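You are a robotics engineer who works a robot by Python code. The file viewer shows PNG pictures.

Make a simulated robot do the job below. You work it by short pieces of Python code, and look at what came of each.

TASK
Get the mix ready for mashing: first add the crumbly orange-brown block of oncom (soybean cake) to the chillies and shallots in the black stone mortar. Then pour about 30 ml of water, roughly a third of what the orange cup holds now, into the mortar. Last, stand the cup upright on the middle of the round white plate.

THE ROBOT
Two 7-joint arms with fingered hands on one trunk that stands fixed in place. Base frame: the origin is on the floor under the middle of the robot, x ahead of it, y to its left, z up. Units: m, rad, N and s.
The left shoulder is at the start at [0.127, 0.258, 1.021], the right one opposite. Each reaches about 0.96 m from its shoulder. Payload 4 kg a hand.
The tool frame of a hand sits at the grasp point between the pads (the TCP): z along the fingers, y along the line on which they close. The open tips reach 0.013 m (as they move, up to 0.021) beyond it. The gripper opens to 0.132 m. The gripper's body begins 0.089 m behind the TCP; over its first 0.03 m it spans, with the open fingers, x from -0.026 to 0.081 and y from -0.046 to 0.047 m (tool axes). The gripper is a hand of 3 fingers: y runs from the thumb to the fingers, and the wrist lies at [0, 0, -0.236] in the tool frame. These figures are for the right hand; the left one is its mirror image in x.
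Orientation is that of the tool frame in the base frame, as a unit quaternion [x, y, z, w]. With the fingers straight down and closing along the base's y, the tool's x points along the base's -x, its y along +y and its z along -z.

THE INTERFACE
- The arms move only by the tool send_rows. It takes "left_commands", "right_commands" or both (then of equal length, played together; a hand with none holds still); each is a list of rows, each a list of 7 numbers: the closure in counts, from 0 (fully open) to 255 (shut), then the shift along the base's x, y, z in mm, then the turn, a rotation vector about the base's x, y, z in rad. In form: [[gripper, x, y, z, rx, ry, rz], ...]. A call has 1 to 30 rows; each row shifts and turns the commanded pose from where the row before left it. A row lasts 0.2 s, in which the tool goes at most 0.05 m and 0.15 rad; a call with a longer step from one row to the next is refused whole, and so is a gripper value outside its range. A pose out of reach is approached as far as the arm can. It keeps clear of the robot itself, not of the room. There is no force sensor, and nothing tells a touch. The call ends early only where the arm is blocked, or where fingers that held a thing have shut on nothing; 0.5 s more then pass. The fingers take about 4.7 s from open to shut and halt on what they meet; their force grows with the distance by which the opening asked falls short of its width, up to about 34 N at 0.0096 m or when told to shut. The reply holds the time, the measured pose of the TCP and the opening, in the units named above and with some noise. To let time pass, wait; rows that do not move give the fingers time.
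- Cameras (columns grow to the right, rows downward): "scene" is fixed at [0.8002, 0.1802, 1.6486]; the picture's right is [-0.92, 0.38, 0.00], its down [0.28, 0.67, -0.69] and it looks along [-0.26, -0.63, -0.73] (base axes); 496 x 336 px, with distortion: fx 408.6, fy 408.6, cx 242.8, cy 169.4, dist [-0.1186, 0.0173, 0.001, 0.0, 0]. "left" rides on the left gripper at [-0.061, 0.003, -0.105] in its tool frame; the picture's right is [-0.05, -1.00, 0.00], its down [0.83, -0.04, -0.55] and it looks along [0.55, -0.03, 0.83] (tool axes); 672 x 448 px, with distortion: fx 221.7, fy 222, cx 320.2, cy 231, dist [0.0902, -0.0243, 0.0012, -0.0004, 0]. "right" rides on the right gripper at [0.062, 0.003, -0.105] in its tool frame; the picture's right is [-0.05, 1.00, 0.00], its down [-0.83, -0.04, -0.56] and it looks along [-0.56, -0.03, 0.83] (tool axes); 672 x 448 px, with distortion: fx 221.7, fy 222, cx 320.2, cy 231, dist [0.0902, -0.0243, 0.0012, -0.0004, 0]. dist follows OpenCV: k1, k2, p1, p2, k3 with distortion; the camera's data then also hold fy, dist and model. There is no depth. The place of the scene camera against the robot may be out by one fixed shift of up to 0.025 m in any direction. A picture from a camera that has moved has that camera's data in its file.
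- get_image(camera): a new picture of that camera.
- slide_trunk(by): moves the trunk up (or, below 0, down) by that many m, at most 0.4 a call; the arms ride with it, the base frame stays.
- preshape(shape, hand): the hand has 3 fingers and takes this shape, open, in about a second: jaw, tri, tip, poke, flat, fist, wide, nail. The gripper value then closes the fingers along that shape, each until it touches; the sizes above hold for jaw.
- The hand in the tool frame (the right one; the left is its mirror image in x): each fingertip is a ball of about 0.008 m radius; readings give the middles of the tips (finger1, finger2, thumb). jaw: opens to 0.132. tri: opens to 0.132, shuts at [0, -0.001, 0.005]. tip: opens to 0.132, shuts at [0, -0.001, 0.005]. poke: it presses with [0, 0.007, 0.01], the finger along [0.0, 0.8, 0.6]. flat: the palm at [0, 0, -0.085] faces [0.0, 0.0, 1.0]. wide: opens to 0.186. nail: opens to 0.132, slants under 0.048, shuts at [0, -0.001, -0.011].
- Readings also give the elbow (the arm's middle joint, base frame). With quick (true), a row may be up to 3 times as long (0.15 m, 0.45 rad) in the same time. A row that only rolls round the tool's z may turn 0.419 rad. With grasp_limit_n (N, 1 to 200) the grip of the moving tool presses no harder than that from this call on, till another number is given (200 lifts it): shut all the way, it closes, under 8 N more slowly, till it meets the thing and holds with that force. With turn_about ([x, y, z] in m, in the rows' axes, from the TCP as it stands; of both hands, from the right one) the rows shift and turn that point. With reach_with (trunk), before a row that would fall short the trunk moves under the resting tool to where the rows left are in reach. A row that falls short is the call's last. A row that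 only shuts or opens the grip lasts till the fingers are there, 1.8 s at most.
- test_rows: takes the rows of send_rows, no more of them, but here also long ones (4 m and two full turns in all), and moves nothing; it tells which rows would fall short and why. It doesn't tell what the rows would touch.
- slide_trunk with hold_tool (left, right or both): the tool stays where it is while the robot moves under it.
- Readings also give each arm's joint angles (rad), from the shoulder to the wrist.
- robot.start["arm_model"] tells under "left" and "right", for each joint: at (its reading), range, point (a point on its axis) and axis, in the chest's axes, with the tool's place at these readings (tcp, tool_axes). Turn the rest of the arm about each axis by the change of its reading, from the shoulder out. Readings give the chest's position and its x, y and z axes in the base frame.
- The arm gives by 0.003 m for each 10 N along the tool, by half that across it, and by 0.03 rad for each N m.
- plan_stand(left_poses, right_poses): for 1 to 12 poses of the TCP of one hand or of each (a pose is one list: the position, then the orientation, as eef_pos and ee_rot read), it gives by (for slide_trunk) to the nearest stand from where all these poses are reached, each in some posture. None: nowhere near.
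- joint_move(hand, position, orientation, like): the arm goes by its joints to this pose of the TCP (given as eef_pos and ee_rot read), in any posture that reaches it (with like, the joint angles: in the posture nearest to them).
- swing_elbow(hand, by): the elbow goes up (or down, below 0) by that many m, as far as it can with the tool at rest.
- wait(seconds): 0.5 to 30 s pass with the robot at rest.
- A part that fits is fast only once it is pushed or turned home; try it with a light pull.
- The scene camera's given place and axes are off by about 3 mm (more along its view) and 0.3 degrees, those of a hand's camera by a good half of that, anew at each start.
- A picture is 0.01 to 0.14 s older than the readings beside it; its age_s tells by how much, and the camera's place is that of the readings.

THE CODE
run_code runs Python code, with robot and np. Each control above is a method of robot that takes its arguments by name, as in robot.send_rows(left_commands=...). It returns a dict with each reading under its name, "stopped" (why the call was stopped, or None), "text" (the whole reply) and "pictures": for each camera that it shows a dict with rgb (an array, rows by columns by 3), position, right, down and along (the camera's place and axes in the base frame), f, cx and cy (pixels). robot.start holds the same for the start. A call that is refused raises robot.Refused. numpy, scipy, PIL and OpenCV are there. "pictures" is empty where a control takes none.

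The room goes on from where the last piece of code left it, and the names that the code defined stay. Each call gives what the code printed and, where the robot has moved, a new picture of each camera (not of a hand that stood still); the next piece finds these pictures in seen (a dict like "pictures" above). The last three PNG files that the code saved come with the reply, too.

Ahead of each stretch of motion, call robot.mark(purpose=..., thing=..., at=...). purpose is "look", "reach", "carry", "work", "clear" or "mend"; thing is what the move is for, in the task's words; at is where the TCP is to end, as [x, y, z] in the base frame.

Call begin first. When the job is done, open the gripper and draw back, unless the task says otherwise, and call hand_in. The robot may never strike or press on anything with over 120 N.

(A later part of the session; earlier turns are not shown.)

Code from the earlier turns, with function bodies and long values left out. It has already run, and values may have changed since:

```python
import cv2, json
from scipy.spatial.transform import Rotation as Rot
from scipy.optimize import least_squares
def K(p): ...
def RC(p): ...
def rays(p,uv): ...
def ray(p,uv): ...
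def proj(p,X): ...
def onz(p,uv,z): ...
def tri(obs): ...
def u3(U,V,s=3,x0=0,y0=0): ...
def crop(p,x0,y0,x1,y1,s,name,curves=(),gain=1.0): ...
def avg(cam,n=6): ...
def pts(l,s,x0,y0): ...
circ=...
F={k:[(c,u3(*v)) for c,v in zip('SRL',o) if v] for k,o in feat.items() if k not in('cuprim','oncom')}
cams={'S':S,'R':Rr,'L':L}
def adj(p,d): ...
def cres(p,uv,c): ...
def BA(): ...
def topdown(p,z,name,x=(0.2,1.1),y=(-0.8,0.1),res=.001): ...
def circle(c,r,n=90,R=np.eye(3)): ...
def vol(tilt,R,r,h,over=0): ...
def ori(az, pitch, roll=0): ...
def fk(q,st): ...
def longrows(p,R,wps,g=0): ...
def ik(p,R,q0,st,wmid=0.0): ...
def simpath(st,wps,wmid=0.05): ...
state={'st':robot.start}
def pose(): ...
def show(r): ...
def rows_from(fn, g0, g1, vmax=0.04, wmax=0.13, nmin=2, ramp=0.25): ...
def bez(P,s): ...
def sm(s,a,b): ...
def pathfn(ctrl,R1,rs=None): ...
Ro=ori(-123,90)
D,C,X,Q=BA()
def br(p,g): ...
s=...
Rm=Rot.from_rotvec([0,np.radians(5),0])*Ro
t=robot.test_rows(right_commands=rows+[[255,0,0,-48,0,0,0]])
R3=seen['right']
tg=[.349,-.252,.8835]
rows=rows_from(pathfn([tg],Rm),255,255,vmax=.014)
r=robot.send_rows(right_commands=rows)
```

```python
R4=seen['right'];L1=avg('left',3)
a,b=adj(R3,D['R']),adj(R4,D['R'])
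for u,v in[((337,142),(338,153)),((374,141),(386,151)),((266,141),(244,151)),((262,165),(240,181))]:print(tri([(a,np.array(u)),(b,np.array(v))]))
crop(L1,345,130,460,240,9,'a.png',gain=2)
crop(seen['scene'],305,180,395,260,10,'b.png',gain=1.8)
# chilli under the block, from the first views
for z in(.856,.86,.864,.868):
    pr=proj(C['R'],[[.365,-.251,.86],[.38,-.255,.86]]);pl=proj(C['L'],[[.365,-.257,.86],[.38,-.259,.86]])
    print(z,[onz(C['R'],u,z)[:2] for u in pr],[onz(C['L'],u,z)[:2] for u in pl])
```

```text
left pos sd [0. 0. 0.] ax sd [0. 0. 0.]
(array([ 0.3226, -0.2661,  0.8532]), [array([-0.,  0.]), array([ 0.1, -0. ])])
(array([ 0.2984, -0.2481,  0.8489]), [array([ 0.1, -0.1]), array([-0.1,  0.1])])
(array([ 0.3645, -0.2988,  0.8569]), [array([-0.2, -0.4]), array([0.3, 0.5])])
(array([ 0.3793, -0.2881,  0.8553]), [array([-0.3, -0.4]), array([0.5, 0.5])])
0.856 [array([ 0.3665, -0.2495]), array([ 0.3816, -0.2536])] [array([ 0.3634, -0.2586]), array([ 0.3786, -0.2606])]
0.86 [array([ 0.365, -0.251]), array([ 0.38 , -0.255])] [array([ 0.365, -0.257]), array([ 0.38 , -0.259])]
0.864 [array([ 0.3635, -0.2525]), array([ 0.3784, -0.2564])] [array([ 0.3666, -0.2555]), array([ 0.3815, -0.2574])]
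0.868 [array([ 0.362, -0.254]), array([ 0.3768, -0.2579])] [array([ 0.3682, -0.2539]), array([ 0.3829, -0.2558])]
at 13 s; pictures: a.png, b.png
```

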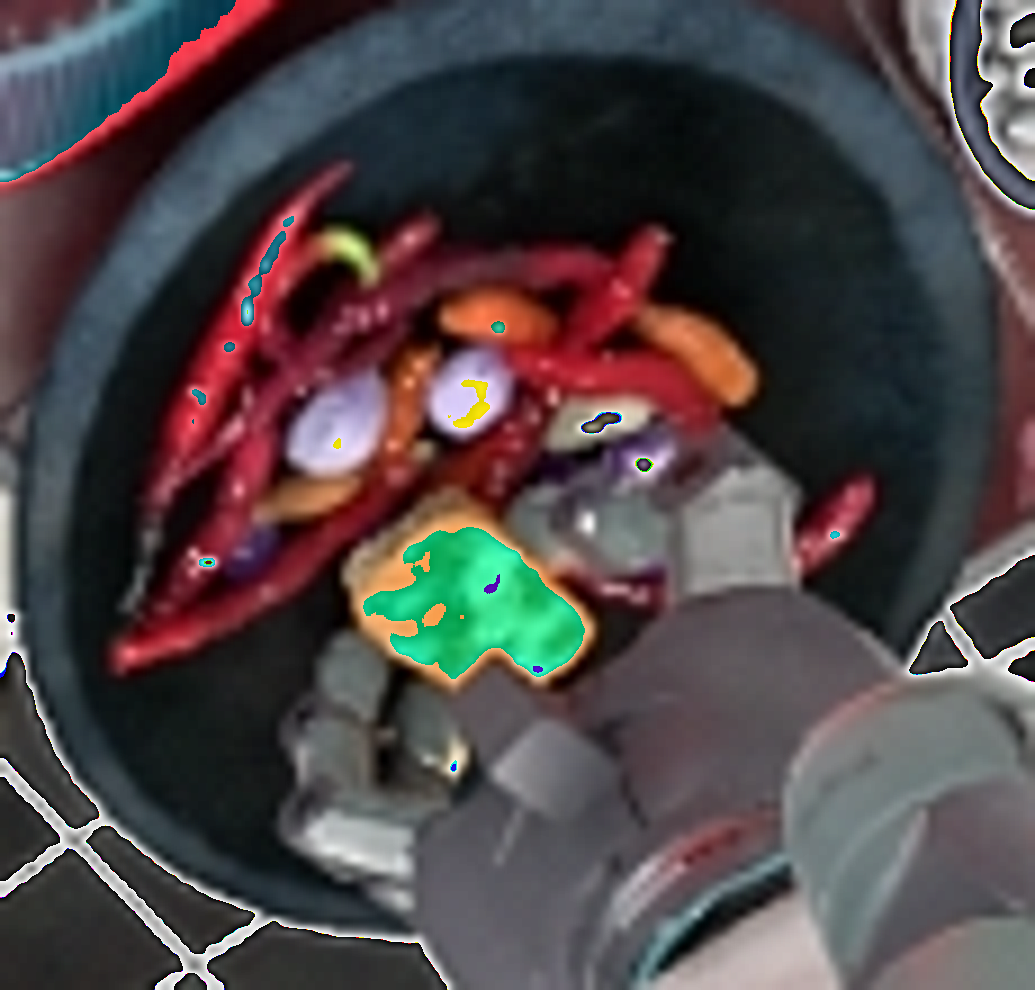

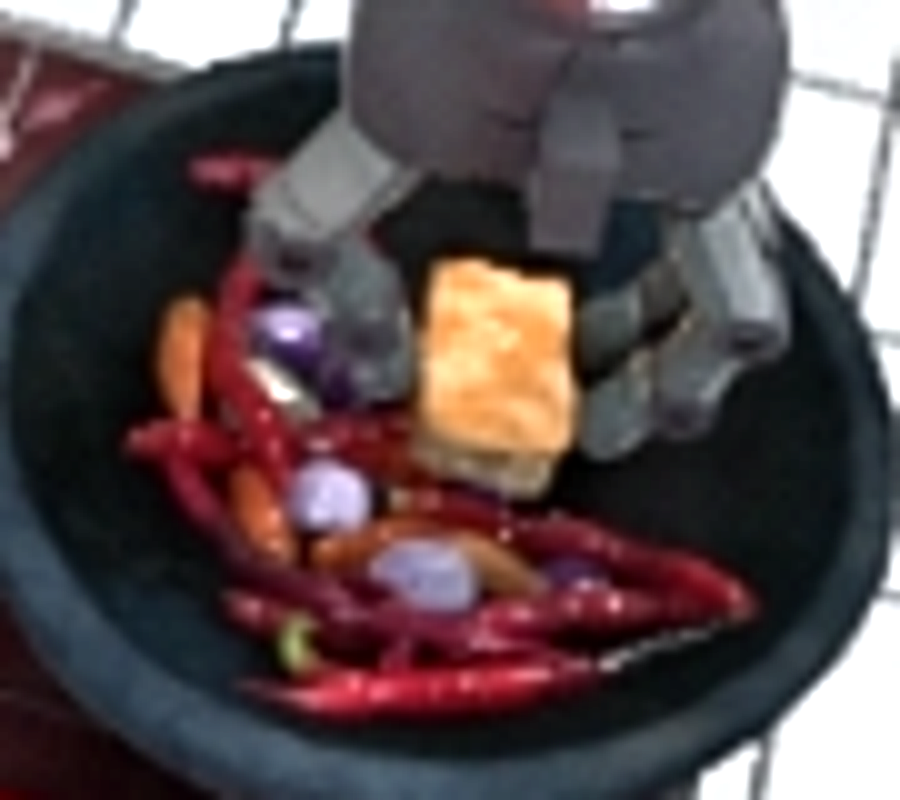

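```python
r=robot.send_rows(right_commands=[[255,0,0,-2,0,0,0]])
robot.mark(purpose='clear',thing='block of oncom',at=[.35,-.251,.882])
r=robot.send_rows(right_commands=[[155,0,0,0,0,0,0]]);show(r)
crop(seen['scene'],305,180,395,260,10,'b.png',gain=1.5)
```

```text
stopped None t 15.3
  right_eef_pos [0.3506, -0.2486, 0.8809]
  right_ee_rot [-0.478, 0.877, 0.02, -0.041]
  right_opening 0.0505
  right_fingertips [[0.0107, 0.0335, 0.0057], [-0.0119, 0.0339, 0.0066], [-0.0009, -0.0334, 0.0042]]
  right_joint angles [0.456, 2.251, 0.103, 2.457, -0.908, 1.25, 1.321]
  right_elbow [0.1367, -0.5201, 1.2399]
  chest position [0.0954, -0.0011, 1.0344]
at 15 s; pictures: scene, right, b.png
```

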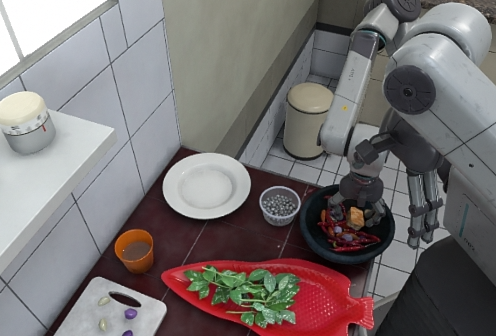

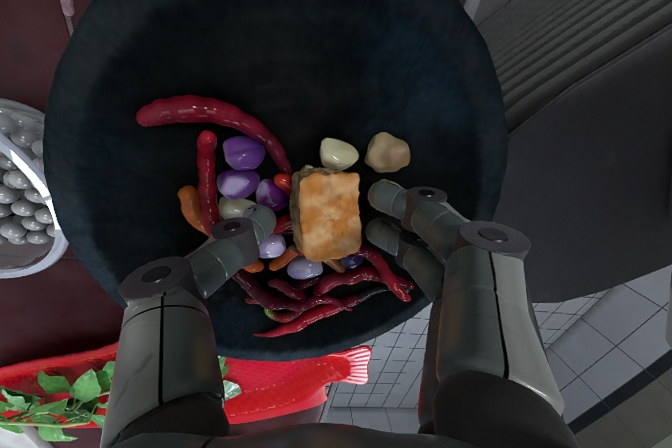

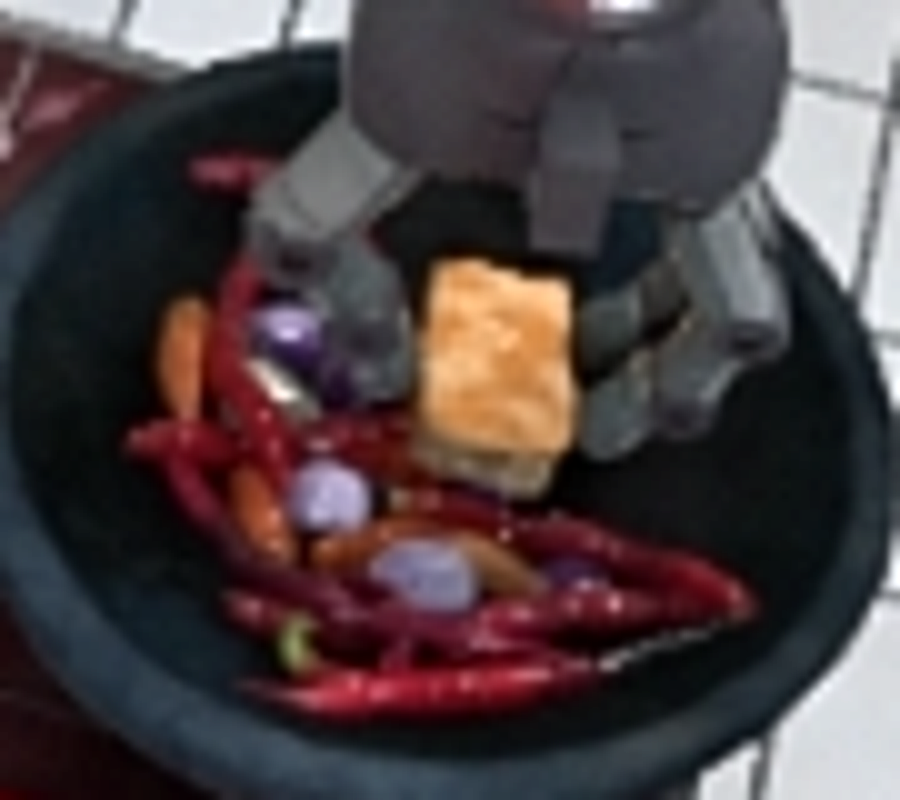

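```python
R5=seen['right']
cx,cy,cz,cr=Q['cuprim']
Rg=ori(5,35);zt=Rg.as_matrix()[:,2]
pg=np.array([cx,cy,.868])-.005*zt
pre=pg-.085*zt
fn=pathfn([[.352,-.249,1.0],[.44,-.29,1.02],[.65,-.38,1.0],pre],Rg,(.08,1.0))
for s in np.linspace(0,1,11):
    p,R=fn(s);print(p.round(3),'wrist',(p+R.apply([0,0,-.236])).round(3),'tips z',(p+R.apply([[0,.07,.01],[0,-.07,.01]]))[:,2].round(3))
rows=rows_from(fn,155,35,vmax=.04,wmax=.14,ramp=.2);n=len(rows);print(n)
for i,w in enumerate(rows):w[0]=int(155-120*np.clip((i-3)/(n-6),0,1))
print(robot.test_rows(right_commands=rows)['text'])
for az in(60,75,90):
    d=np.array([np.cos(np.radians(az)),np.sin(np.radians(az)),0]);m=np.array([.385,-.265,0])
    wps=[fn(.3),fn(.6),(pre,Rg),(pg,Rg),(pg+[-.03,0,.1],Rg),(m-.045*d+[0,0,.97],ori(az,35)),(m-.045*d+[0,0,.955],ori(az,92)),(m-.045*d+[0,0,.97],ori(az,35)),([.626,-.512,.95],ori(20,35)),([.626,-.512,.875],ori(20,35))]
    print(az,robot.test_rows(right_commands=longrows(*pose(),wps,155))['text'])
    simpath(state['st'],wps)
```

```text
[ 0.351 -0.249  0.881] wrist [ 0.372 -0.248  1.116] tips z [0.876 0.866]
[ 0.356 -0.251  0.923] wrist [ 0.378 -0.25   1.158] tips z [0.918 0.908]
[ 0.373 -0.259  0.954] wrist [ 0.387 -0.246  1.189] tips z [0.946 0.942]
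[ 0.401 -0.271  0.976] wrist [ 0.395 -0.236  1.209] tips z [0.962 0.971]
[ 0.439 -0.286  0.989] wrist [ 0.4   -0.23   1.215] tips z [0.968 0.991]
[ 0.486 -0.305  0.995] wrist [ 0.404 -0.237  1.206] tips z [0.97  1.003]
[ 0.539 -0.324  0.993] wrist [ 0.414 -0.262  1.183] tips z [0.968 1.003]
[ 0.598 -0.343  0.985] wrist [ 0.438 -0.301  1.153] tips z [0.964 0.991]
[ 0.659 -0.359  0.97 ] wrist [ 0.477 -0.345  1.12 ] tips z [0.956 0.971]
[ 0.717 -0.37   0.948] wrist [ 0.527 -0.378  1.087] tips z [0.94  0.945]
[ 0.77  -0.372  0.92 ] wrist [ 0.577 -0.389  1.055] tips z [0.914 0.914]
25
every row is in reach
right fingertips at the last pose, as now bent (base frame): [[0.783, -0.408, 0.925], [0.77, -0.409, 0.905], [0.769, -0.341, 0.917]]
60 every row is in reach
right fingertips at the last pose, as now bent (base frame): [[0.648, -0.543, 0.881], [0.635, -0.547, 0.861], [0.617, -0.481, 0.872]]
[ 0.4009 -0.2707  0.976 ] q [ 0.47  2.31  0.3   2.25 -0.88  1.47  0.98] e 0.00 elb [ 0.13 -0.5   1.26] wr [ 0.39 -0.24  1.21]
[ 0.5395 -0.3244  0.9934] q [ 0.41  2.22  0.35  2.2  -1.44  1.24  0.14] e 0.00 elb [ 0.15 -0.52  1.24] wr [ 0.41 -0.26  1.18]
[ 0.7697 -0.3722  0.9196] q [-0.17  2.15  0.38  1.72 -1.65  0.41 -0.9 ] e 0.00 elb [ 0.25 -0.53  1.18] wr [ 0.58 -0.39  1.06]
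[ 0.839  -0.3661  0.8709] q [-0.47  2.31  0.49  1.46 -1.55  0.27 -0.94] e 0.00 elb [ 0.33 -0.5   1.16] wr [ 0.65 -0.38  1.01]
[ 0.809  -0.3661  0.9709] q [-0.26  2.21  0.52  1.56 -1.43  0.47 -1.11] e 0.00 elb [ 0.28 -0.52  1.18] wr [ 0.62 -0.38  1.11]
[ 0.3625 -0.304   0.97  ] q [-0.05  0.74  1.11  2.4  -1.1   1.69 -2.15] e 0.00 elb [ 0.05 -0.51  0.8 ] wr [ 0.27 -0.47  1.11]
[ 0.3625 -0.304   0.955 ] q [-0.09  1.68  0.98  2.32 -1.14  1.9  -1.74] e 0.00 elb [ 0.17 -0.59  1.07] wr [ 0.37 -0.3   1.19]
[ 0.3625 -0.304   0.97  ] q [ 0.04  0.71  1.07  2.4  -1.13  1.75 -2.12] e 0.00 elb [ 0.07 -0.5   0.79] wr [ 0.27 -0.47  1.11]
[ 0.626 -0.512  0.95 ] q [ 0.18  1.11  0.7   1.77 -1.57  1.22 -2.  ] e 0.00 elb [ 0.13 -0.57  0.89] wr [ 0.44 -0.58  1.09]
[ 0.626 -0.512  0.875] q [ 0.1   0.99  0.67  1.79 -1.63  1.13 -2.1 ] e 0.00 elb [ 0.11 -0.55  0.85] wr [ 0.44 -0.58  1.01]
75 every row is in reach
right fingertips at the last pose, as now bent (base frame): [[0.648, -0.543, 0.881], [0.635, -0.547, 0.861], [0.616, -0.481, 0.872]]
[ 0.4009 -0.2707  0.976 ] q [ 0.47  2.31  0.3   2.25 -0.88  1.47  0.98] e 0.00 elb [ 0.13 -0.5   1.26] wr [ 0.39 -0.24  1.21]
[ 0.5395 -0.3244  0.9934] q [ 0.41  2.22  0.35  2.2  -1.44  1.24  0.14] e 0.00 elb [ 0.15 -0.52  1.24] wr [ 0.41 -0.26  1.18]
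[ 0.7697 -0.3722  0.9196] q [-0.17  2.15  0.38  1.72 -1.65  0.41 -0.9 ] e 0.00 elb [ 0.25 -0.53  1.18] wr [ 0.58 -0.39  1.06]
[ 0.839  -0.3661  0.8709] q [-0.47  2.31  0.49  1.46 -1.55  0.27 -0.94] e 0.00 elb [ 0.33 -0.5   1.16] wr [ 0.65 -0.38  1.01]
[ 0.809  -0.3661  0.9709] q [-0.26  2.21  0.52  1.56 -1.43  0.47 -1.11] e 0.00 elb [ 0.28 -0.52  1.18] wr [ 0.62 -0.38  1.11]
[ 0.3734 -0.3085  0.97  ] q [-0.05  0.89  0.97  2.26 -0.99  1.7  -2.38] e 0.00 elb [ 0.07 -0.54  0.84] wr [ 0.32 -0.5   1.11]
[ 0.3734 -0.3085  0.955 ] q [-0.04  1.69  0.9   2.29 -1.16  1.89 -2.03] e 0.00 elb [ 0.17 -0.59  1.07] wr [ 0.38 -0.3   1.19]
[ 0.3734 -0.3085  0.97  ] q [ 0.04  0.85  0.92  2.25 -1.02  1.76 -2.34] e 0.00 elb [ 0.08 -0.53  0.82] wr [ 0.32 -0.5   1.11]
[ 0.626 -0.512  0.95 ] q [ 0.13  1.13  0.72  1.77 -1.55  1.19 -2.  ] e 0.00 elb [ 0.12 -0.57  0.89] wr [ 0.44 -0.58  1.09]
[ 0.626 -0.512  0.875] q [ 0.06  1.01  0.68  1.79 -1.6   1.1  -2.1 ] e 0.00 elb [ 0.1  -0.56  0.86] wr [ 0.44 -0.58  1.01]
90 every row is in reach
right fingertips at the last pose, as now bent (base frame): [[0.648, -0.543, 0.881], [0.635, -0.547, 0.861], [0.617, -0.482, 0.872]]
[ 0.4009 -0.2707  0.976 ] q [ 0.47  2.31  0.3   2.25 -0.88  1.47  0.98] e 0.00 elb [ 0.13 -0.5   1.26] wr [ 0.39 -0.24  1.21]
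[ 0.5395 -0.3244  0.9934] q [ 0.41  2.22  0.35  2.2  -1.44  1.24  0.14] e 0.00 elb [ 0.15 -0.52  1.24] wr [ 0.41 -0.26  1.18]
[ 0.7697 -0.3722  0.9196] q [-0.17  2.15  0.38  1.72 -1.65  0.41 -0.9 ] e 0.00 elb [ 0.25 -0.53  1.18] wr [ 0.58 -0.39  1.06]
[ 0.839  -0.3661  0.8709] q [-0.47  2.31  0.49  1.46 -1.55  0.27 -0.94] e 0.00 elb [ 0.33 -0.5   1.16] wr [ 0.65 -0.38  1.01]
[ 0.809  -0.3661  0.9709] q [-0.26  2.21  0.52  1.56 -1.43  0.47 -1.11] e 0.00 elb [ 0.28 -0.52  1.18] wr [ 0.62 -0.38  1.11]
[ 0.385 -0.31   0.97 ] q [-0.04  1.06  0.81  2.12 -0.87  1.73 -2.61] e 0.00 elb [ 0.09 -0.57  0.88] wr [ 0.39 -0.5   1.11]
[ 0.385 -0.31   0.955] q [ 0.04  1.72  0.81  2.27 -1.17  1.86 -2.32] e 0.00 elb [ 0.17 -0.59  1.08] wr [ 0.39 -0.3   1.19]
[ 0.385 -0.31   0.97 ] q [ 0.07  1.02  0.75  2.12 -0.9   1.78 -2.56] e 0.00 elb [ 0.11 -0.56  0.86] wr [ 0.39 -0.5   1.11]
[ 0.626 -0.512  0.95 ] q [ 0.09  1.15  0.74  1.77 -1.53  1.17 -2.  ] e 0.00 elb [ 0.12 -0.58  0.9 ] wr [ 0.44 -0.58  1.09]
[ 0.626 -0.512  0.875] q [ 0.03  1.03  0.68  1.79 -1.58  1.08 -2.1 ] e 0.00 elb [ 0.1  -0.56  0.87] wr [ 0.44 -0.58  1.01]
at 15 s; pictures: scene
```

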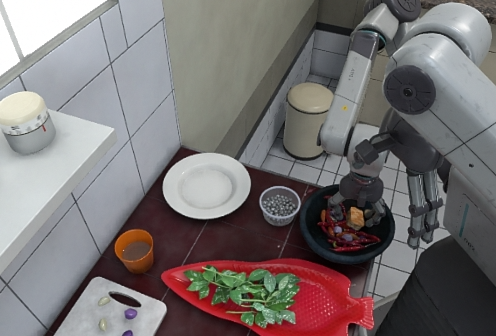

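```python
p,R=pose()
e0=(R*ori(-123,90).inv()).as_rotvec();e1=(Rg*ori(5,90).inv()).as_rotvec()
ctrl=[p,[.352,-.249,1.0],[.44,-.30,1.02],[.65,-.38,1.0],pre]
fn=lambda s:(bez(ctrl,s),Rot.from_rotvec(e0+(e1-e0)*sm(s,.2,1.0))*ori(-123+128*sm(s,.08,1.0),90))
for s in np.linspace(0,1,11):
    a,b=fn(s);print(a.round(3),'wrist',(a+b.apply([0,0,-.236])).round(3))
rows=rows_from(fn,155,35,vmax=.04,wmax=.14,ramp=.2);n=len(rows);print(n)
for i,w in enumerate(rows):w[0]=int(155-120*np.clip((i-3)/(n-6),0,1))
t=robot.test_rows(right_commands=rows);print(t['text'])
if t['text'].startswith('every'):
    robot.mark(purpose='reach',thing='orange cup',at=[float(v) for v in pg])
    r=robot.send_rows(right_commands=rows);show(r)
```

```text
[ 0.351 -0.249  0.881] wrist [ 0.372 -0.248  1.116]
[ 0.356 -0.252  0.923] wrist [ 0.378 -0.251  1.158]
[ 0.373 -0.26   0.954] wrist [ 0.395 -0.259  1.189]
[ 0.401 -0.273  0.976] wrist [ 0.412 -0.273  1.212]
[ 0.439 -0.29   0.989] wrist [ 0.422 -0.292  1.225]
[ 0.486 -0.309  0.995] wrist [ 0.429 -0.314  1.224]
[ 0.539 -0.328  0.993] wrist [ 0.441 -0.337  1.208]
[ 0.598 -0.346  0.985] wrist [ 0.46  -0.358  1.176]
[ 0.659 -0.361  0.97 ] wrist [ 0.491 -0.376  1.135]
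[ 0.717 -0.371  0.948] wrist [ 0.531 -0.387  1.092]
[ 0.77  -0.372  0.92 ] wrist [ 0.577 -0.389  1.055]
26
every row is in reach
right fingertips at the last pose, as now bent (base frame): [[0.783, -0.408, 0.925], [0.769, -0.409, 0.906], [0.769, -0.341, 0.917]]
stopped None t 20.8
  right_eef_pos [0.771, -0.3748, 0.919]
  right_ee_rot [0.887, 0.036, 0.46, -0.023]
  right_opening 0.1138
  right_fingertips [[0.0118, 0.0653, 0.0058], [-0.012, 0.0646, 0.006], [0.0002, -0.0655, 0.0037]]
  right_joint angles [-0.175, 2.11, 0.426, 1.731, -1.677, 0.45, -0.908]
  right_elbow [0.2477, -0.5442, 1.1671]
  chest position [0.0961, -0.0013, 1.034]
at 21 s; pictures: scene, right
```

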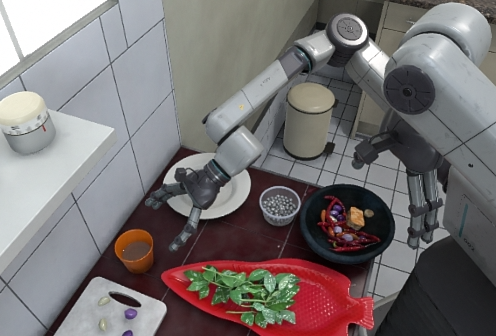

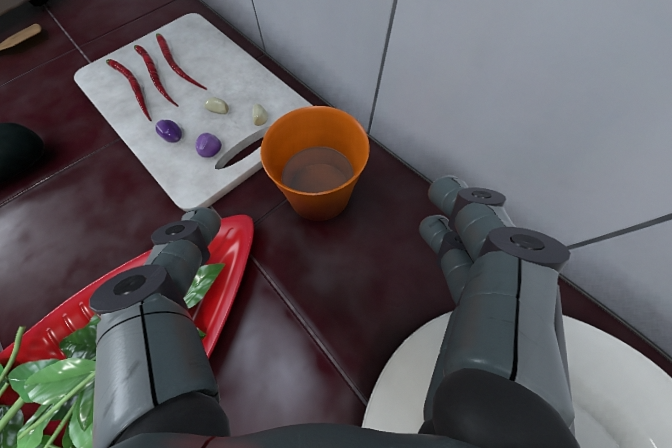

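```python
R6=avg('right',6);S2=avg('scene',6);L2=avg('left',4)
R6c=adj(R6,D['R'])
crop(R6c,250,95,380,230,8,'a.png',gain=1.6)
crop(R6c,250,95,380,230,8,'b.png',[circle([cx,cy,cz],cr),circle([cx,cy,.8215],.029),circle([cx,cy,.8575],.0335)],1.6)
```

```text
right pos sd [0. 0. 0.] ax sd [0. 0. 0.]
scene pos sd [0. 0. 0.] ax sd [0. 0. 0.]
left pos sd [0. 0. 0.] ax sd [0. 0. 0.]
at 21 s; pictures: a.png, b.png
```

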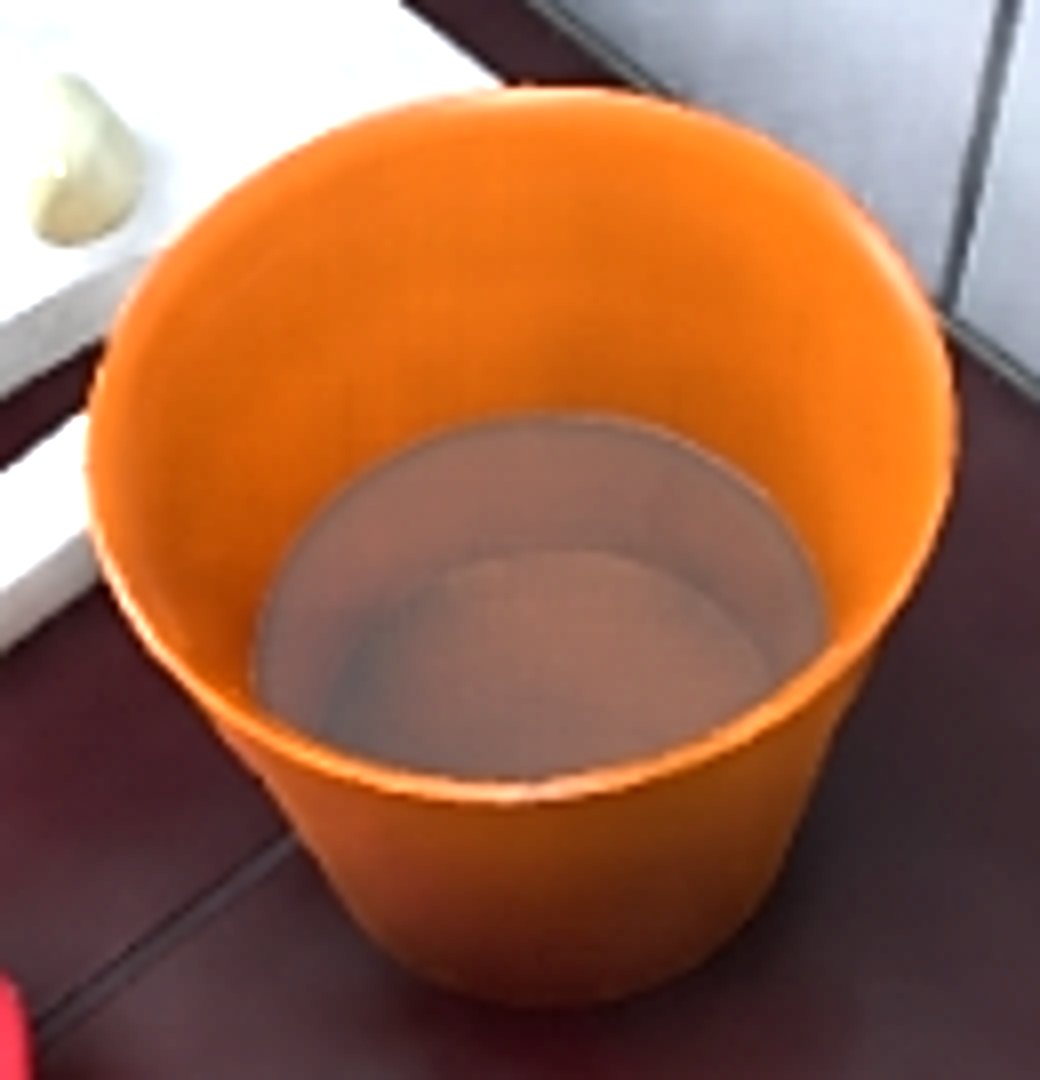

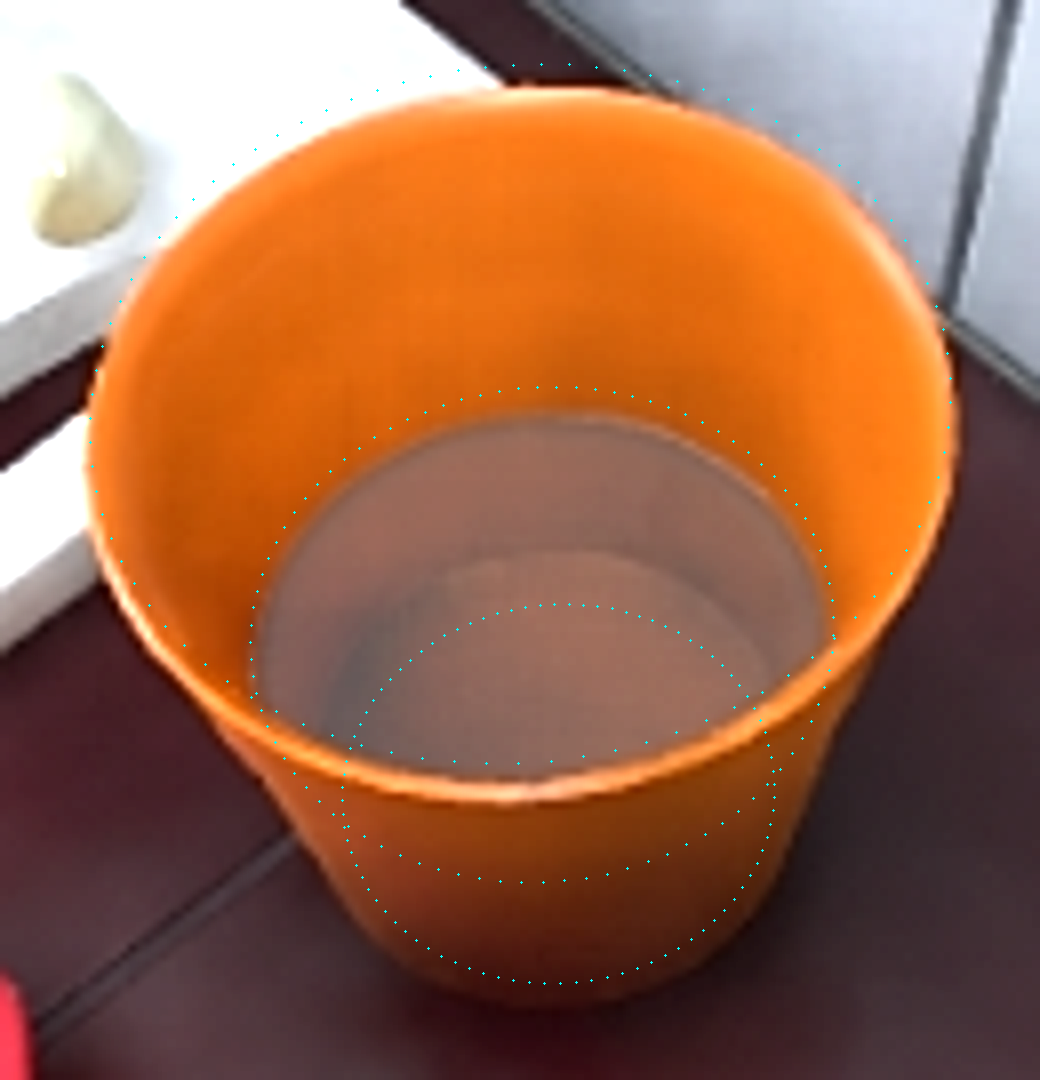

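```python
cams['R6']=R6
rim6=pts([(92,450),(112,350),(165,255),(250,178),(350,127),(450,100),(560,92),(680,108),(790,158),(880,235),(938,335),(952,430),(935,535),(880,625),(800,698),(700,752),(600,785),(510,793),(400,783),(300,750),(220,705),(150,638),(105,545)],8,250,95)
circ['cuprim']['obs'].append(('R6',rim6))
F['bsh'].append(('R6',np.array([208.,145.])));
circ['plate']['obs'].append(('R6',np.array([(364,420),(372,392),(390,360),(420,330),(448,314),(580,321),(620,340),(660,366)],float)))
D,C,X,Q=BA();R6c=C['R6']
cx,cy,cz,cr=Q['cuprim']
s=least_squares(lambda x:cres(R6c,rim6,np.r_[x[:2],cz,x[2]]),[cx,cy,cr]);print('rim from R6',s.x,np.std(s.fun));c6=s.x
w6=pts([(252,670),(268,590),(320,505),(400,448),(480,420),(560,412),(650,422),(730,458),(790,520),(825,600)],8,250,95)
s=least_squares(lambda x:cres(R6c,w6,np.r_[c6[:2],x]),[.855,.034]);print('water',s.x,s.fun)
b6=pts([(400,962),(470,997),(550,1010),(630,997),(700,962)],8,250,95)
s=least_squares(lambda x:cres(R6c,b6,np.r_[c6[:2],x]),[.82,.03]);print('base',s.x,s.fun)
# outer profile from the side outlines
for uv in pts([(215,720),(260,775),(295,835),(330,885),(360,925),(870,665),(835,730),(810,790),(785,850),(762,900)],8,250,95):
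    d=ray(R6c,uv);o=R6c['position'];zs=np.linspace(.815,.895,801);P=o+np.outer((zs-o[2])/d[2],d)
    rr=np.linalg.norm(P[:,:2]-c6[:2],axis=1);i=np.argmin(rr-.14*zs);print(round(zs[i],4),round(rr[i],4))
```

```text
rms 1.0536953734076282
{'S': array([-0.0154, -0.0003,  0.0069, -0.0019,  0.0049,  0.0027]), 'R': array([ 0.0006, -0.0015,  0.0021,  0.0006, -0.0024, -0.0003]), 'L': array([ 0.0028,  0.    , -0.0004,  0.0012,  0.0028,  0.0002])}
ginger [ 0.3028 -0.2551  0.8646]
garlic [ 0.3243 -0.2704  0.8588]
shallot1 [ 0.3866 -0.2174  0.8604]
shallot2 [ 0.3942 -0.2466  0.8584]
speck [ 0.529  -0.2815  0.8205]
fishtip [ 0.8063 -0.3011  0.8387]
corner [ 0.639  -0.6982  0.8234]
bsh [ 0.8908 -0.2427  0.8367]
o1 [ 0.6279 -0.502   0.8459]
o2 [ 0.6016 -0.4824  0.8469]
o3 [ 0.6247 -0.4458  0.8455]
o4 [ 0.6503 -0.4645  0.8453]
plate [ 0.625  -0.5125  0.846   0.1142]
well [ 0.6252 -0.5129  0.8276  0.0665]
mortar [ 0.3676 -0.2514  0.8798  0.1097]
cuprim [ 0.8427 -0.3662  0.892   0.0409]
rim from R6 [ 0.8427 -0.3661  0.041 ] 0.22905433732934796
water [0.8558 0.0333] [-0.2723 -0.036  -0.2352  0.0593  0.2147  0.2721 -0.1818 -0.3419  0.1331  0.397 ]
base [0.8245 0.0318] [-0.1009 -0.0705 -0.144   0.0346  0.2799]
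0.8758 0.0386
0.863 0.0364
0.8492 0.0353
0.835 0.0335
0.8218 0.0316
0.8722 0.038
0.8585 0.0355
0.8448 0.0338
0.8291 0.0317
0.815 0.0297
at 21 s; pictures: none, as the robot has not moved
```

```python
pg=np.array([.8427,-.3661,.867])-.005*zt
rows=rows_from(pathfn([pg],Rg),35,68,vmax=.022);print(len(rows),pg)
r=robot.send_rows(right_commands=rows);show(r)
```

```text
6 [ 0.8386 -0.3665  0.8699]
stopped None t 22.5
  right_eef_pos [0.8378, -0.3676, 0.87]
  right_ee_rot [0.887, 0.039, 0.461, -0.018]
  right_opening 0.0984
  right_fingertips [[0.0112, 0.0558, 0.0046], [-0.0124, 0.0571, 0.0059], [-0.0002, -0.0578, 0.0041]]
  right_joint angles [-0.454, 2.293, 0.504, 1.494, -1.623, 0.302, -0.89]
  right_elbow [0.3174, -0.5043, 1.1617]
  chest position [0.0963, -0.0012, 1.0339]
at 22 s; pictures: scene, right
```

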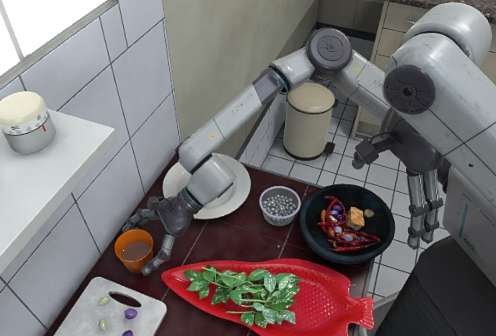

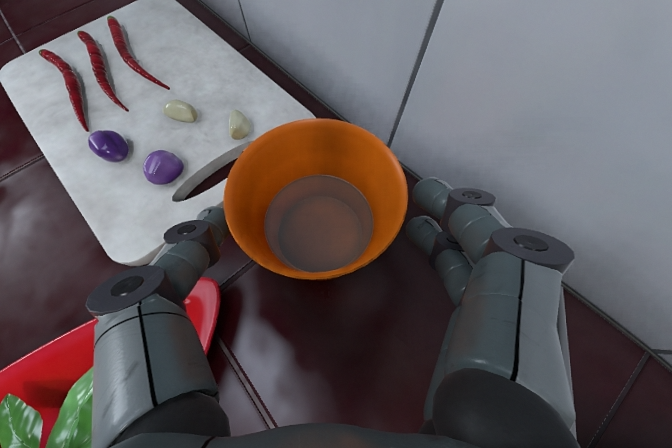

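```python
from scipy.ndimage import map_coordinates, gaussian_filter1d
R7=avg('right',6);R7c=adj(R7,D['R'])
def orange(p):
    a=p['rgb'].astype(float);return (a[...,0]-a[...,2])/(a[...,0]+a[...,2]+10)
def edges(p,curve,sign,w=6,thr=.25,f=None):
    # step in orangeness along the outward normal of a projected curve
    f=orange(p) if f is None else f
    q=proj(p,curve);t=np.roll(q,-1,0)-np.roll(q,1,0);nn=np.c_[t[:,1],-t[:,0]];nn/=np.linalg.norm(nn,axis=1,keepdims=True)
    nn*=np.sign(((q-q.mean(0))*nn).sum(1))[:,None];o=np.arange(-w,w+.01,.1);out=[]
    for a,n_ in zip(q,nn):
        v=map_coordinates(f,[a[1]+o*n_[1],a[0]+o*n_[0]],order=1);g=gaussian_filter1d(v,7,order=1)*sign;i=np.argmax(g)
        if 12<i<len(o)-13 and sign*(v[min(i+20,len(o)-1)]-v[max(i-20,0)])>thr:out.append(a+o[i]*n_)
    return np.array(out)
def rb(p):
    a=p['rgb'].astype(float);return (a[...,0]-a[...,2])/100
e7=edges(R7c,circle([cx,cy,cz],.042),-1,f=rb(R7c));e6=edges(R6c,circle([cx,cy,cz],.042),-1,4,f=rb(R6c))
s=least_squares(lambda x:np.r_[cres(R7c,e7,x),cres(R6c,e6,x)],[cx,cy,cz,cr],loss='soft_l1',f_scale=.3);print('rim outer',s.x,np.std(s.fun),len(e7),len(e6))
s=least_squares(lambda x:cres(R7c,e7,np.r_[x[:2],.8915,x[2]]),[cx,cy,cr],loss='soft_l1',f_scale=.3);print('rim outer 7',s.x,np.std(s.fun));c7=s.x
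w7=edges(R7c,circle([cx,cy,.8558],.0333),1,f=rb(R7c));w6e=edges(R6c,circle([cx,cy,.8558],.0333),1,4,f=rb(R6c))
w7=w7[w7[:,1]<255];w6e=w6e[w6e[:,1]<175]
s=least_squares(lambda x:np.r_[cres(R7c,w7,x),cres(R6c,w6e,x)],[cx,cy,.856,.033],loss='soft_l1',f_scale=.3);print('water',s.x,np.std(s.fun))
s=least_squares(lambda x:cres(R7c,w7,np.r_[c7[:2],x]),[.856,.033],loss='soft_l1',f_scale=.3);print('water7',s.x,np.std(s.fun));w7f=s.x
p,R=pose();print('axis in tool',R.inv().apply(np.r_[c7[:2],.867]-p))
crop(R7c,205,105,425,295,5,'a.png',[circle([*c7[:2],.8915],c7[2]),circle([*c7[:2],w7f[0]],w7f[1])],1.7)
```

```text
right pos sd [0. 0. 0.] ax sd [0. 0. 0.]
rim outer [ 0.8441 -0.366   0.8902  0.0423] 0.3872147260752563 90 83
rim outer 7 [ 0.8433 -0.3662  0.0417] 0.1500631649625274
water [ 0.8435 -0.366   0.8546  0.0336] 0.17842598410802454
water7 [0.8549 0.0335] 0.0832732339241746
axis in tool [ 0.0008 -0.001   0.0063]
at 22 s; pictures: a.png
```

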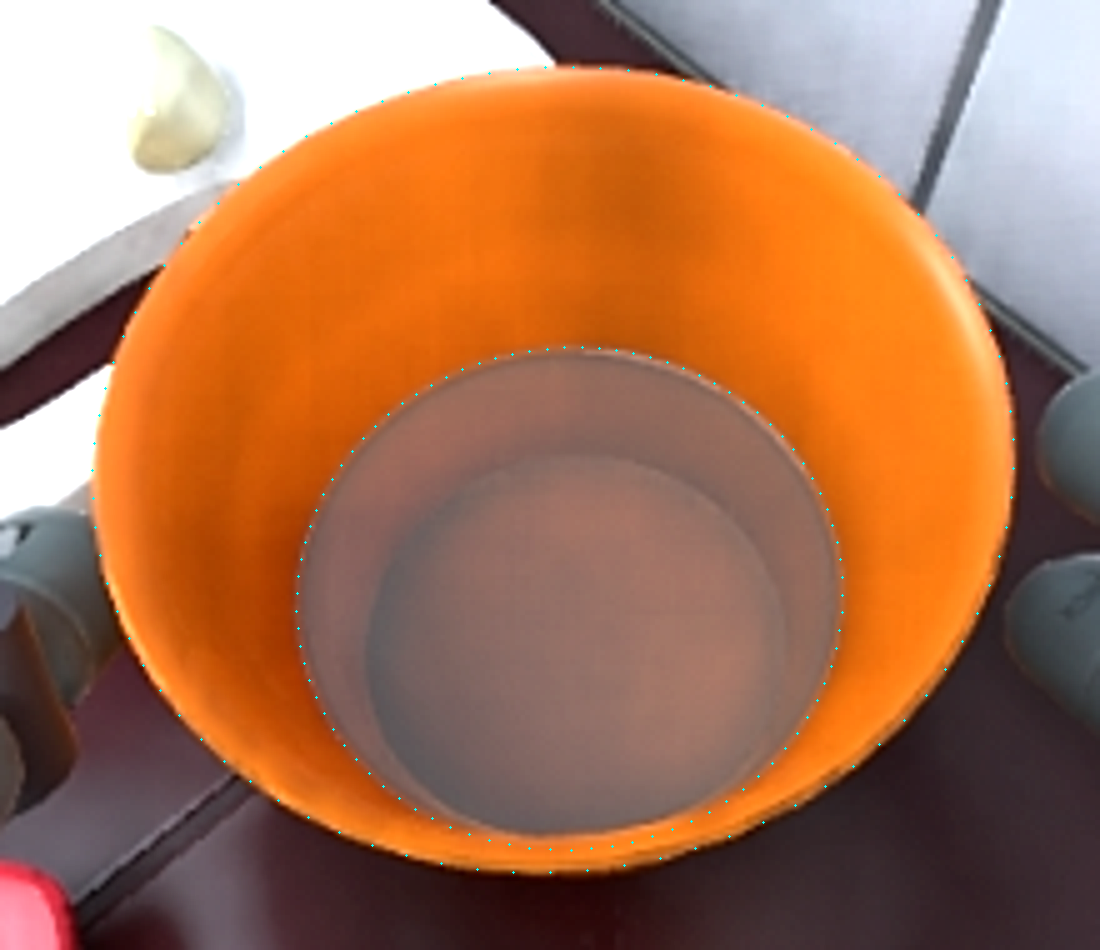

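```python
b7=pts([(367,650),(385,570),(440,500),(520,460),(590,454),(670,473),(740,525),(780,600),(788,670),(375,710),(410,775)],5,205,105)
def refr(p,uv,zw,z,n=1.333):
    d=rays(p,uv);P=p['position']+d*((zw-p['position'][2])/d[:,2])[:,None]
    h=d[:,:2]/n;d2=np.c_[h,-np.sqrt(1-(h**2).sum(1))];return P+d2*((z-zw)/d2[:,2])[:,None]
for n_ in(1.0,1.333):
    s=least_squares(lambda x:1000*(np.linalg.norm(refr(R7c,b7,w7f[0],x[0],n_)[:,:2]-c7[:2],axis=1)-x[1]),[.825,.03]);h=w7f[0]-s.x[0]
    print(n_,s.x,np.std(s.fun),'ml',np.pi*h/3*(s.x[1]**2+s.x[1]*w7f[1]+w7f[1]**2)*1e6)
r=robot.send_rows(right_commands=[[255,0,0,0,0,0,0]],grasp_limit_n=7.5);show(r)
```

```text
1.0 [0.8339 0.0296] 0.17034821213730897 ml 65.6978842524154
1.333 [0.8249 0.0297] 0.16395210993408557 ml 94.41203297765125
stopped None t 24.6
  right_eef_pos [0.8378, -0.3677, 0.8699]
  right_ee_rot [0.887, 0.039, 0.461, -0.018]
  right_opening 0.0708
  right_fingertips [[0.0116, 0.0434, 0.0045], [-0.0125, 0.0395, 0.0046], [0.0003, -0.0471, 0.004]]
  right_joint angles [-0.454, 2.293, 0.504, 1.496, -1.625, 0.302, -0.888]
  right_elbow [0.3174, -0.5043, 1.1617]
  chest position [0.0964, -0.0012, 1.0339]
at 25 s; pictures: scene, right
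```

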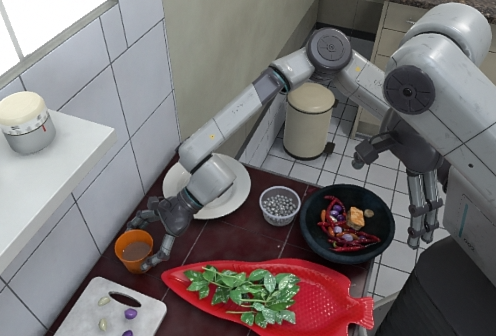

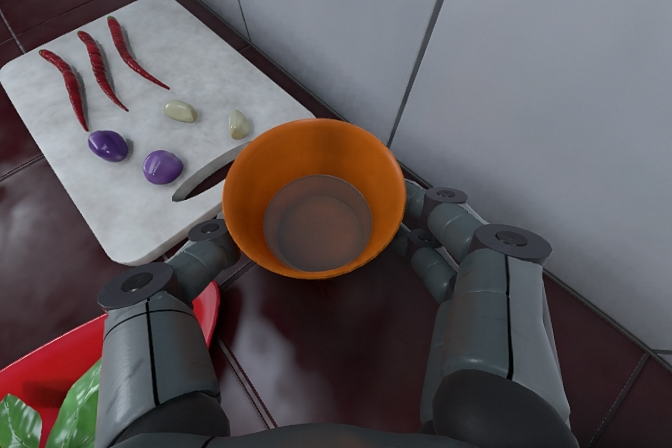

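```python
R8=avg('right',4);R8c=adj(R8,D['R'])
pG,RG=pose()
e8=edges(R8c,circle([*c7[:2],.8915],.0417),-1,f=rb(R8c))
s=least_squares(lambda x:cres(R8c,e8,np.r_[x[:2],.8915,x[2]]),[cx,cy,cr],loss='soft_l1',f_scale=.3);print('rim',s.x,np.std(s.fun));c8=s.x
rimT=RG.inv().apply(np.r_[c8[:2],.8915]-pG);cupR=RG.inv()   # cup frame in the tool frame
print(rimT,cupR.apply([0,0,1]))
def yaw(d):return Rot.from_rotvec([0,0,np.radians(d)])
Rp=yaw(70)*RG;pp=np.array([.368,-.314,.96])
fn=pathfn([pG+[0,0,.09],pG+[-.08,0,.13],[.52,-.37,.975],pp],Rp,(.2,1.0))
for s in np.linspace(0,1,11):
    a,b=fn(s);print(a.round(3),'wrist',(a+b.apply([0,0,-.236])).round(3))
rows=rows_from(fn,255,255,vmax=.026,wmax=.1,ramp=.22);print(len(rows))
t=robot.test_rows(right_commands=rows);print(t['text'])
if t['text'].startswith('every'):
    robot.mark(purpose='carry',thing='orange cup',at=[float(v) for v in pp])
    r=robot.send_rows(right_commands=rows);show(r)
```

```text
right pos sd [0. 0. 0.] ax sd [0. 0. 0.]
rim [ 0.8435 -0.3655  0.0417] 0.19249865549031425
[ 0.021  -0.0016 -0.0077] [ 0.8183  0.004  -0.5748]
[ 0.838 -0.368  0.87 ] wrist [ 0.645 -0.384  1.006]
[ 0.833 -0.368  0.903] wrist [ 0.64  -0.384  1.039]
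[ 0.817 -0.368  0.93 ] wrist [ 0.624 -0.384  1.065]
[ 0.789 -0.367  0.95 ] wrist [ 0.597 -0.394  1.086]
[ 0.749 -0.367  0.964] wrist [ 0.563 -0.419  1.1  ]
[ 0.699 -0.365  0.973] wrist [ 0.527 -0.452  1.109]
[ 0.639 -0.362  0.977] wrist [ 0.491 -0.485  1.112]
[ 0.573 -0.356  0.976] wrist [ 0.456 -0.509  1.112]
[ 0.503 -0.347  0.972] wrist [ 0.418 -0.52   1.108]
[ 0.433 -0.333  0.966] wrist [ 0.373 -0.517  1.102]
[ 0.368 -0.314  0.96 ] wrist [ 0.317 -0.5    1.096]
27
every row is in reach
right fingertips at the last pose, as now bent (base frame): [[0.411, -0.314, 0.967], [0.403, -0.326, 0.948], [0.322, -0.298, 0.958]]
stopped None t 30.3
  right_eef_pos [0.366, -0.3123, 0.9601]
  right_ee_rot [0.703, 0.541, 0.368, -0.279]
  right_opening 0.0709
  right_fingertips [[0.0116, 0.0434, 0.0045], [-0.0125, 0.0395, 0.0046], [0.0003, -0.0471, 0.004]]
  right_joint angles [-0.152, 0.864, 1.037, 2.285, -0.969, 1.688, -2.426]
  right_elbow [0.043, -0.5325, 0.8381]
  chest position [0.0939, -0.002, 1.0351]
at 30 s; pictures: scene, right
```

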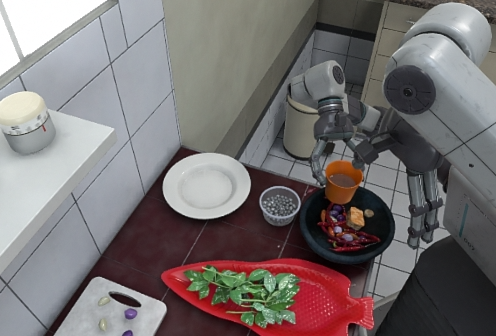

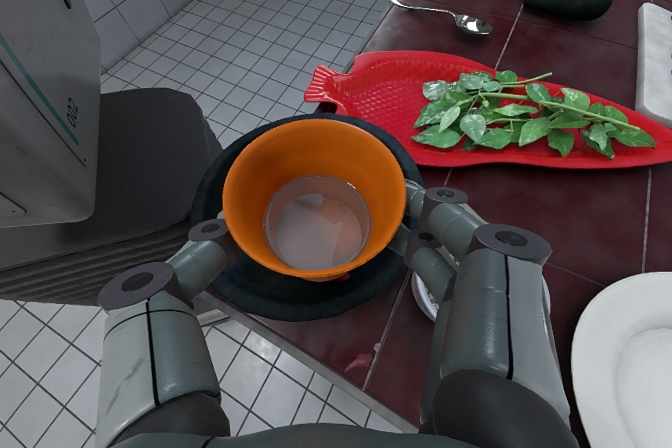

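```python
def incup(p,c,Rc_):
    q=dict(p);Ri=Rc_.inv();q['position']=Ri.apply(p['position']-c)
    for k in('right','down','along'):q[k]=Ri.apply(p[k])
    return q
# inner profile, z from the rim
pz=np.array([-.0666,-.0366,-.008,-.003,0.0005]);pr=np.array([.0297,.0335,.0372,.0385,.0405])
def volplane(n,d):
    # volume under the plane n.x=d (cup frame), ml
    z=np.linspace(pz[0],pz[-1],1500);rr=np.interp(z,pz,pr);h=max(np.hypot(n[0],n[1]),1e-6)
    u=np.clip((n[2]*z-d)/h/rr,-1,1)
    return (rr**2*(np.arccos(u)-u*np.sqrt(1-u*u))).mean()*(pz[-1]-pz[0])*1e6
def cap(t,over=0):
    t=np.radians(t);n=np.array([-np.sin(t),0,np.cos(t)]);return volplane(n,n@[pr[-1],0,pz[-1]]+over)
def cupfit(img):
    global rimT,cupR
    pc=adj(img,D['R']);p,R=pose();c=p+R.apply(rimT);Rc_=R*cupR
    for it in range(2):
        e=edges(pc,circle(c,.0417,120,Rc_.as_matrix()),-1,f=rb(pc))
        def f(x):return cres(incup(pc,c+x[:3],Rc_*Rot.from_rotvec([x[3],x[4],0])),e,np.array([0,0,0,.0417]))
        s=least_squares(f,np.zeros(5),loss='cauchy',f_scale=.3,x_scale=.001)
        c=c+s.x[:3];Rc_=Rc_*Rot.from_rotvec([*s.x[3:],0])
    ax=Rc_.apply([0,0,1])
    print('rim',c,'axis',ax,'tilt %.1f'%np.degrees(np.arccos(ax[2])),'in tool',R.inv().apply(c-p),R.inv().apply(ax),'res %.2f'%np.median(abs(s.fun)),len(e))
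    rimT=R.inv().apply(c-p);cupR=R.inv()*Rc_
    return pc,c,Rc_
def waterline(n,d,m=120):
    out=[];z=np.linspace(pz[0],pz[-1],400);rr=np.interp(z,pz,pr)
    z=np.r_[np.full(200,pz[0]),z];rr=np.r_[np.linspace(0,pr[0],200),rr]
    for a in np.linspace(0,2*np.pi,m,endpoint=False):
        P=np.c_[rr*np.cos(a),rr*np.sin(a),z];v=P@n-d;i=np.where(v<=0)[0]
        out.append(P[i[-1] if len(i) else 0])
    return np.array(out)
def waterfit(pc,c,Rc_,name='a.png'):
    q=incup(pc,c,Rc_);n=Rc_.inv().apply([0,0,1]);f=orange(pc);s_=4
    f=cv2.resize(f,None,fx=s_,fy=s_,interpolation=cv2.INTER_LINEAR)
    def mask(P):
        m=np.zeros(f.shape,np.uint8);cv2.fillPoly(m,[np.round(((proj(q,P)+.5)*s_-.5)).astype(np.int32)],1);return m>0
    M=mask(circle([0,0,0],.039));Wm=(f<.5)&M
    ds=np.arange(-.06,-.015,.00025);sc=[((mask(waterline(n,d))&M)^Wm).sum() for d in ds];d=ds[np.argmin(sc)]
    lip=-np.hypot(n[0],n[1])*pr[-1]+n[2]*pz[-1]
    print('level %.4f'%d,'over lip %.4f'%(d-lip),'ml %.1f'%volplane(n,d),'mismatch %.3f'%(min(sc)/Wm.sum()))
    crop(q,205,85,425,305,5,name,[circle([0,0,0],.0417),waterline(n,d)],1.6)
    return volplane(n,d)
rim0,cup0=rimT.copy(),cupR
R9=avg('right',4);waterfit(*cupfit(R9))
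for t in range(40,64,2):print(t,[round(cap(t,o),1) for o in(0,.001,.002,.003)])
```

```text
right pos sd [0. 0. 0.] ax sd [0. 0. 0.]
rim [ 0.3652 -0.3044  0.9817] axis [0.0056 0.0107 0.9999] tilt 0.7 in tool [ 0.022  -0.0027 -0.0063] [ 0.8259  0.0085 -0.5638] res 0.09 120
level -0.0362 over lip -0.0363 ml 95.5 mismatch 0.015
40 [np.float64(111.1), np.float64(116.0), np.float64(120.9), np.float64(125.8)]
42 [np.float64(102.8), np.float64(107.8), np.float64(112.8), np.float64(117.8)]
44 [np.float64(94.3), np.float64(99.3), np.float64(104.4), np.float64(109.5)]
46 [np.float64(85.6), np.float64(90.6), np.float64(95.7), np.float64(100.9)]
48 [np.float64(77.2), np.float64(82.1), np.float64(87.1), np.float64(92.1)]
50 [np.float64(69.1), np.float64(73.8), np.float64(78.7), np.float64(83.6)]
52 [np.float64(61.4), np.float64(66.0), np.float64(70.6), np.float64(75.4)]
54 [np.float64(54.2), np.float64(58.5), np.float64(63.0), np.float64(67.6)]
56 [np.float64(47.4), np.float64(51.5), np.float64(55.8), np.float64(60.3)]
58 [np.float64(41.1), np.float64(45.0), np.float64(49.1), np.float64(53.3)]
60 [np.float64(35.1), np.float64(38.8), np.float64(42.7), np.float64(46.7)]
62 [np.float64(29.6), np.float64(33.1), np.float64(36.7), np.float64(40.6)]
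at 30 s; pictures: a.png
```

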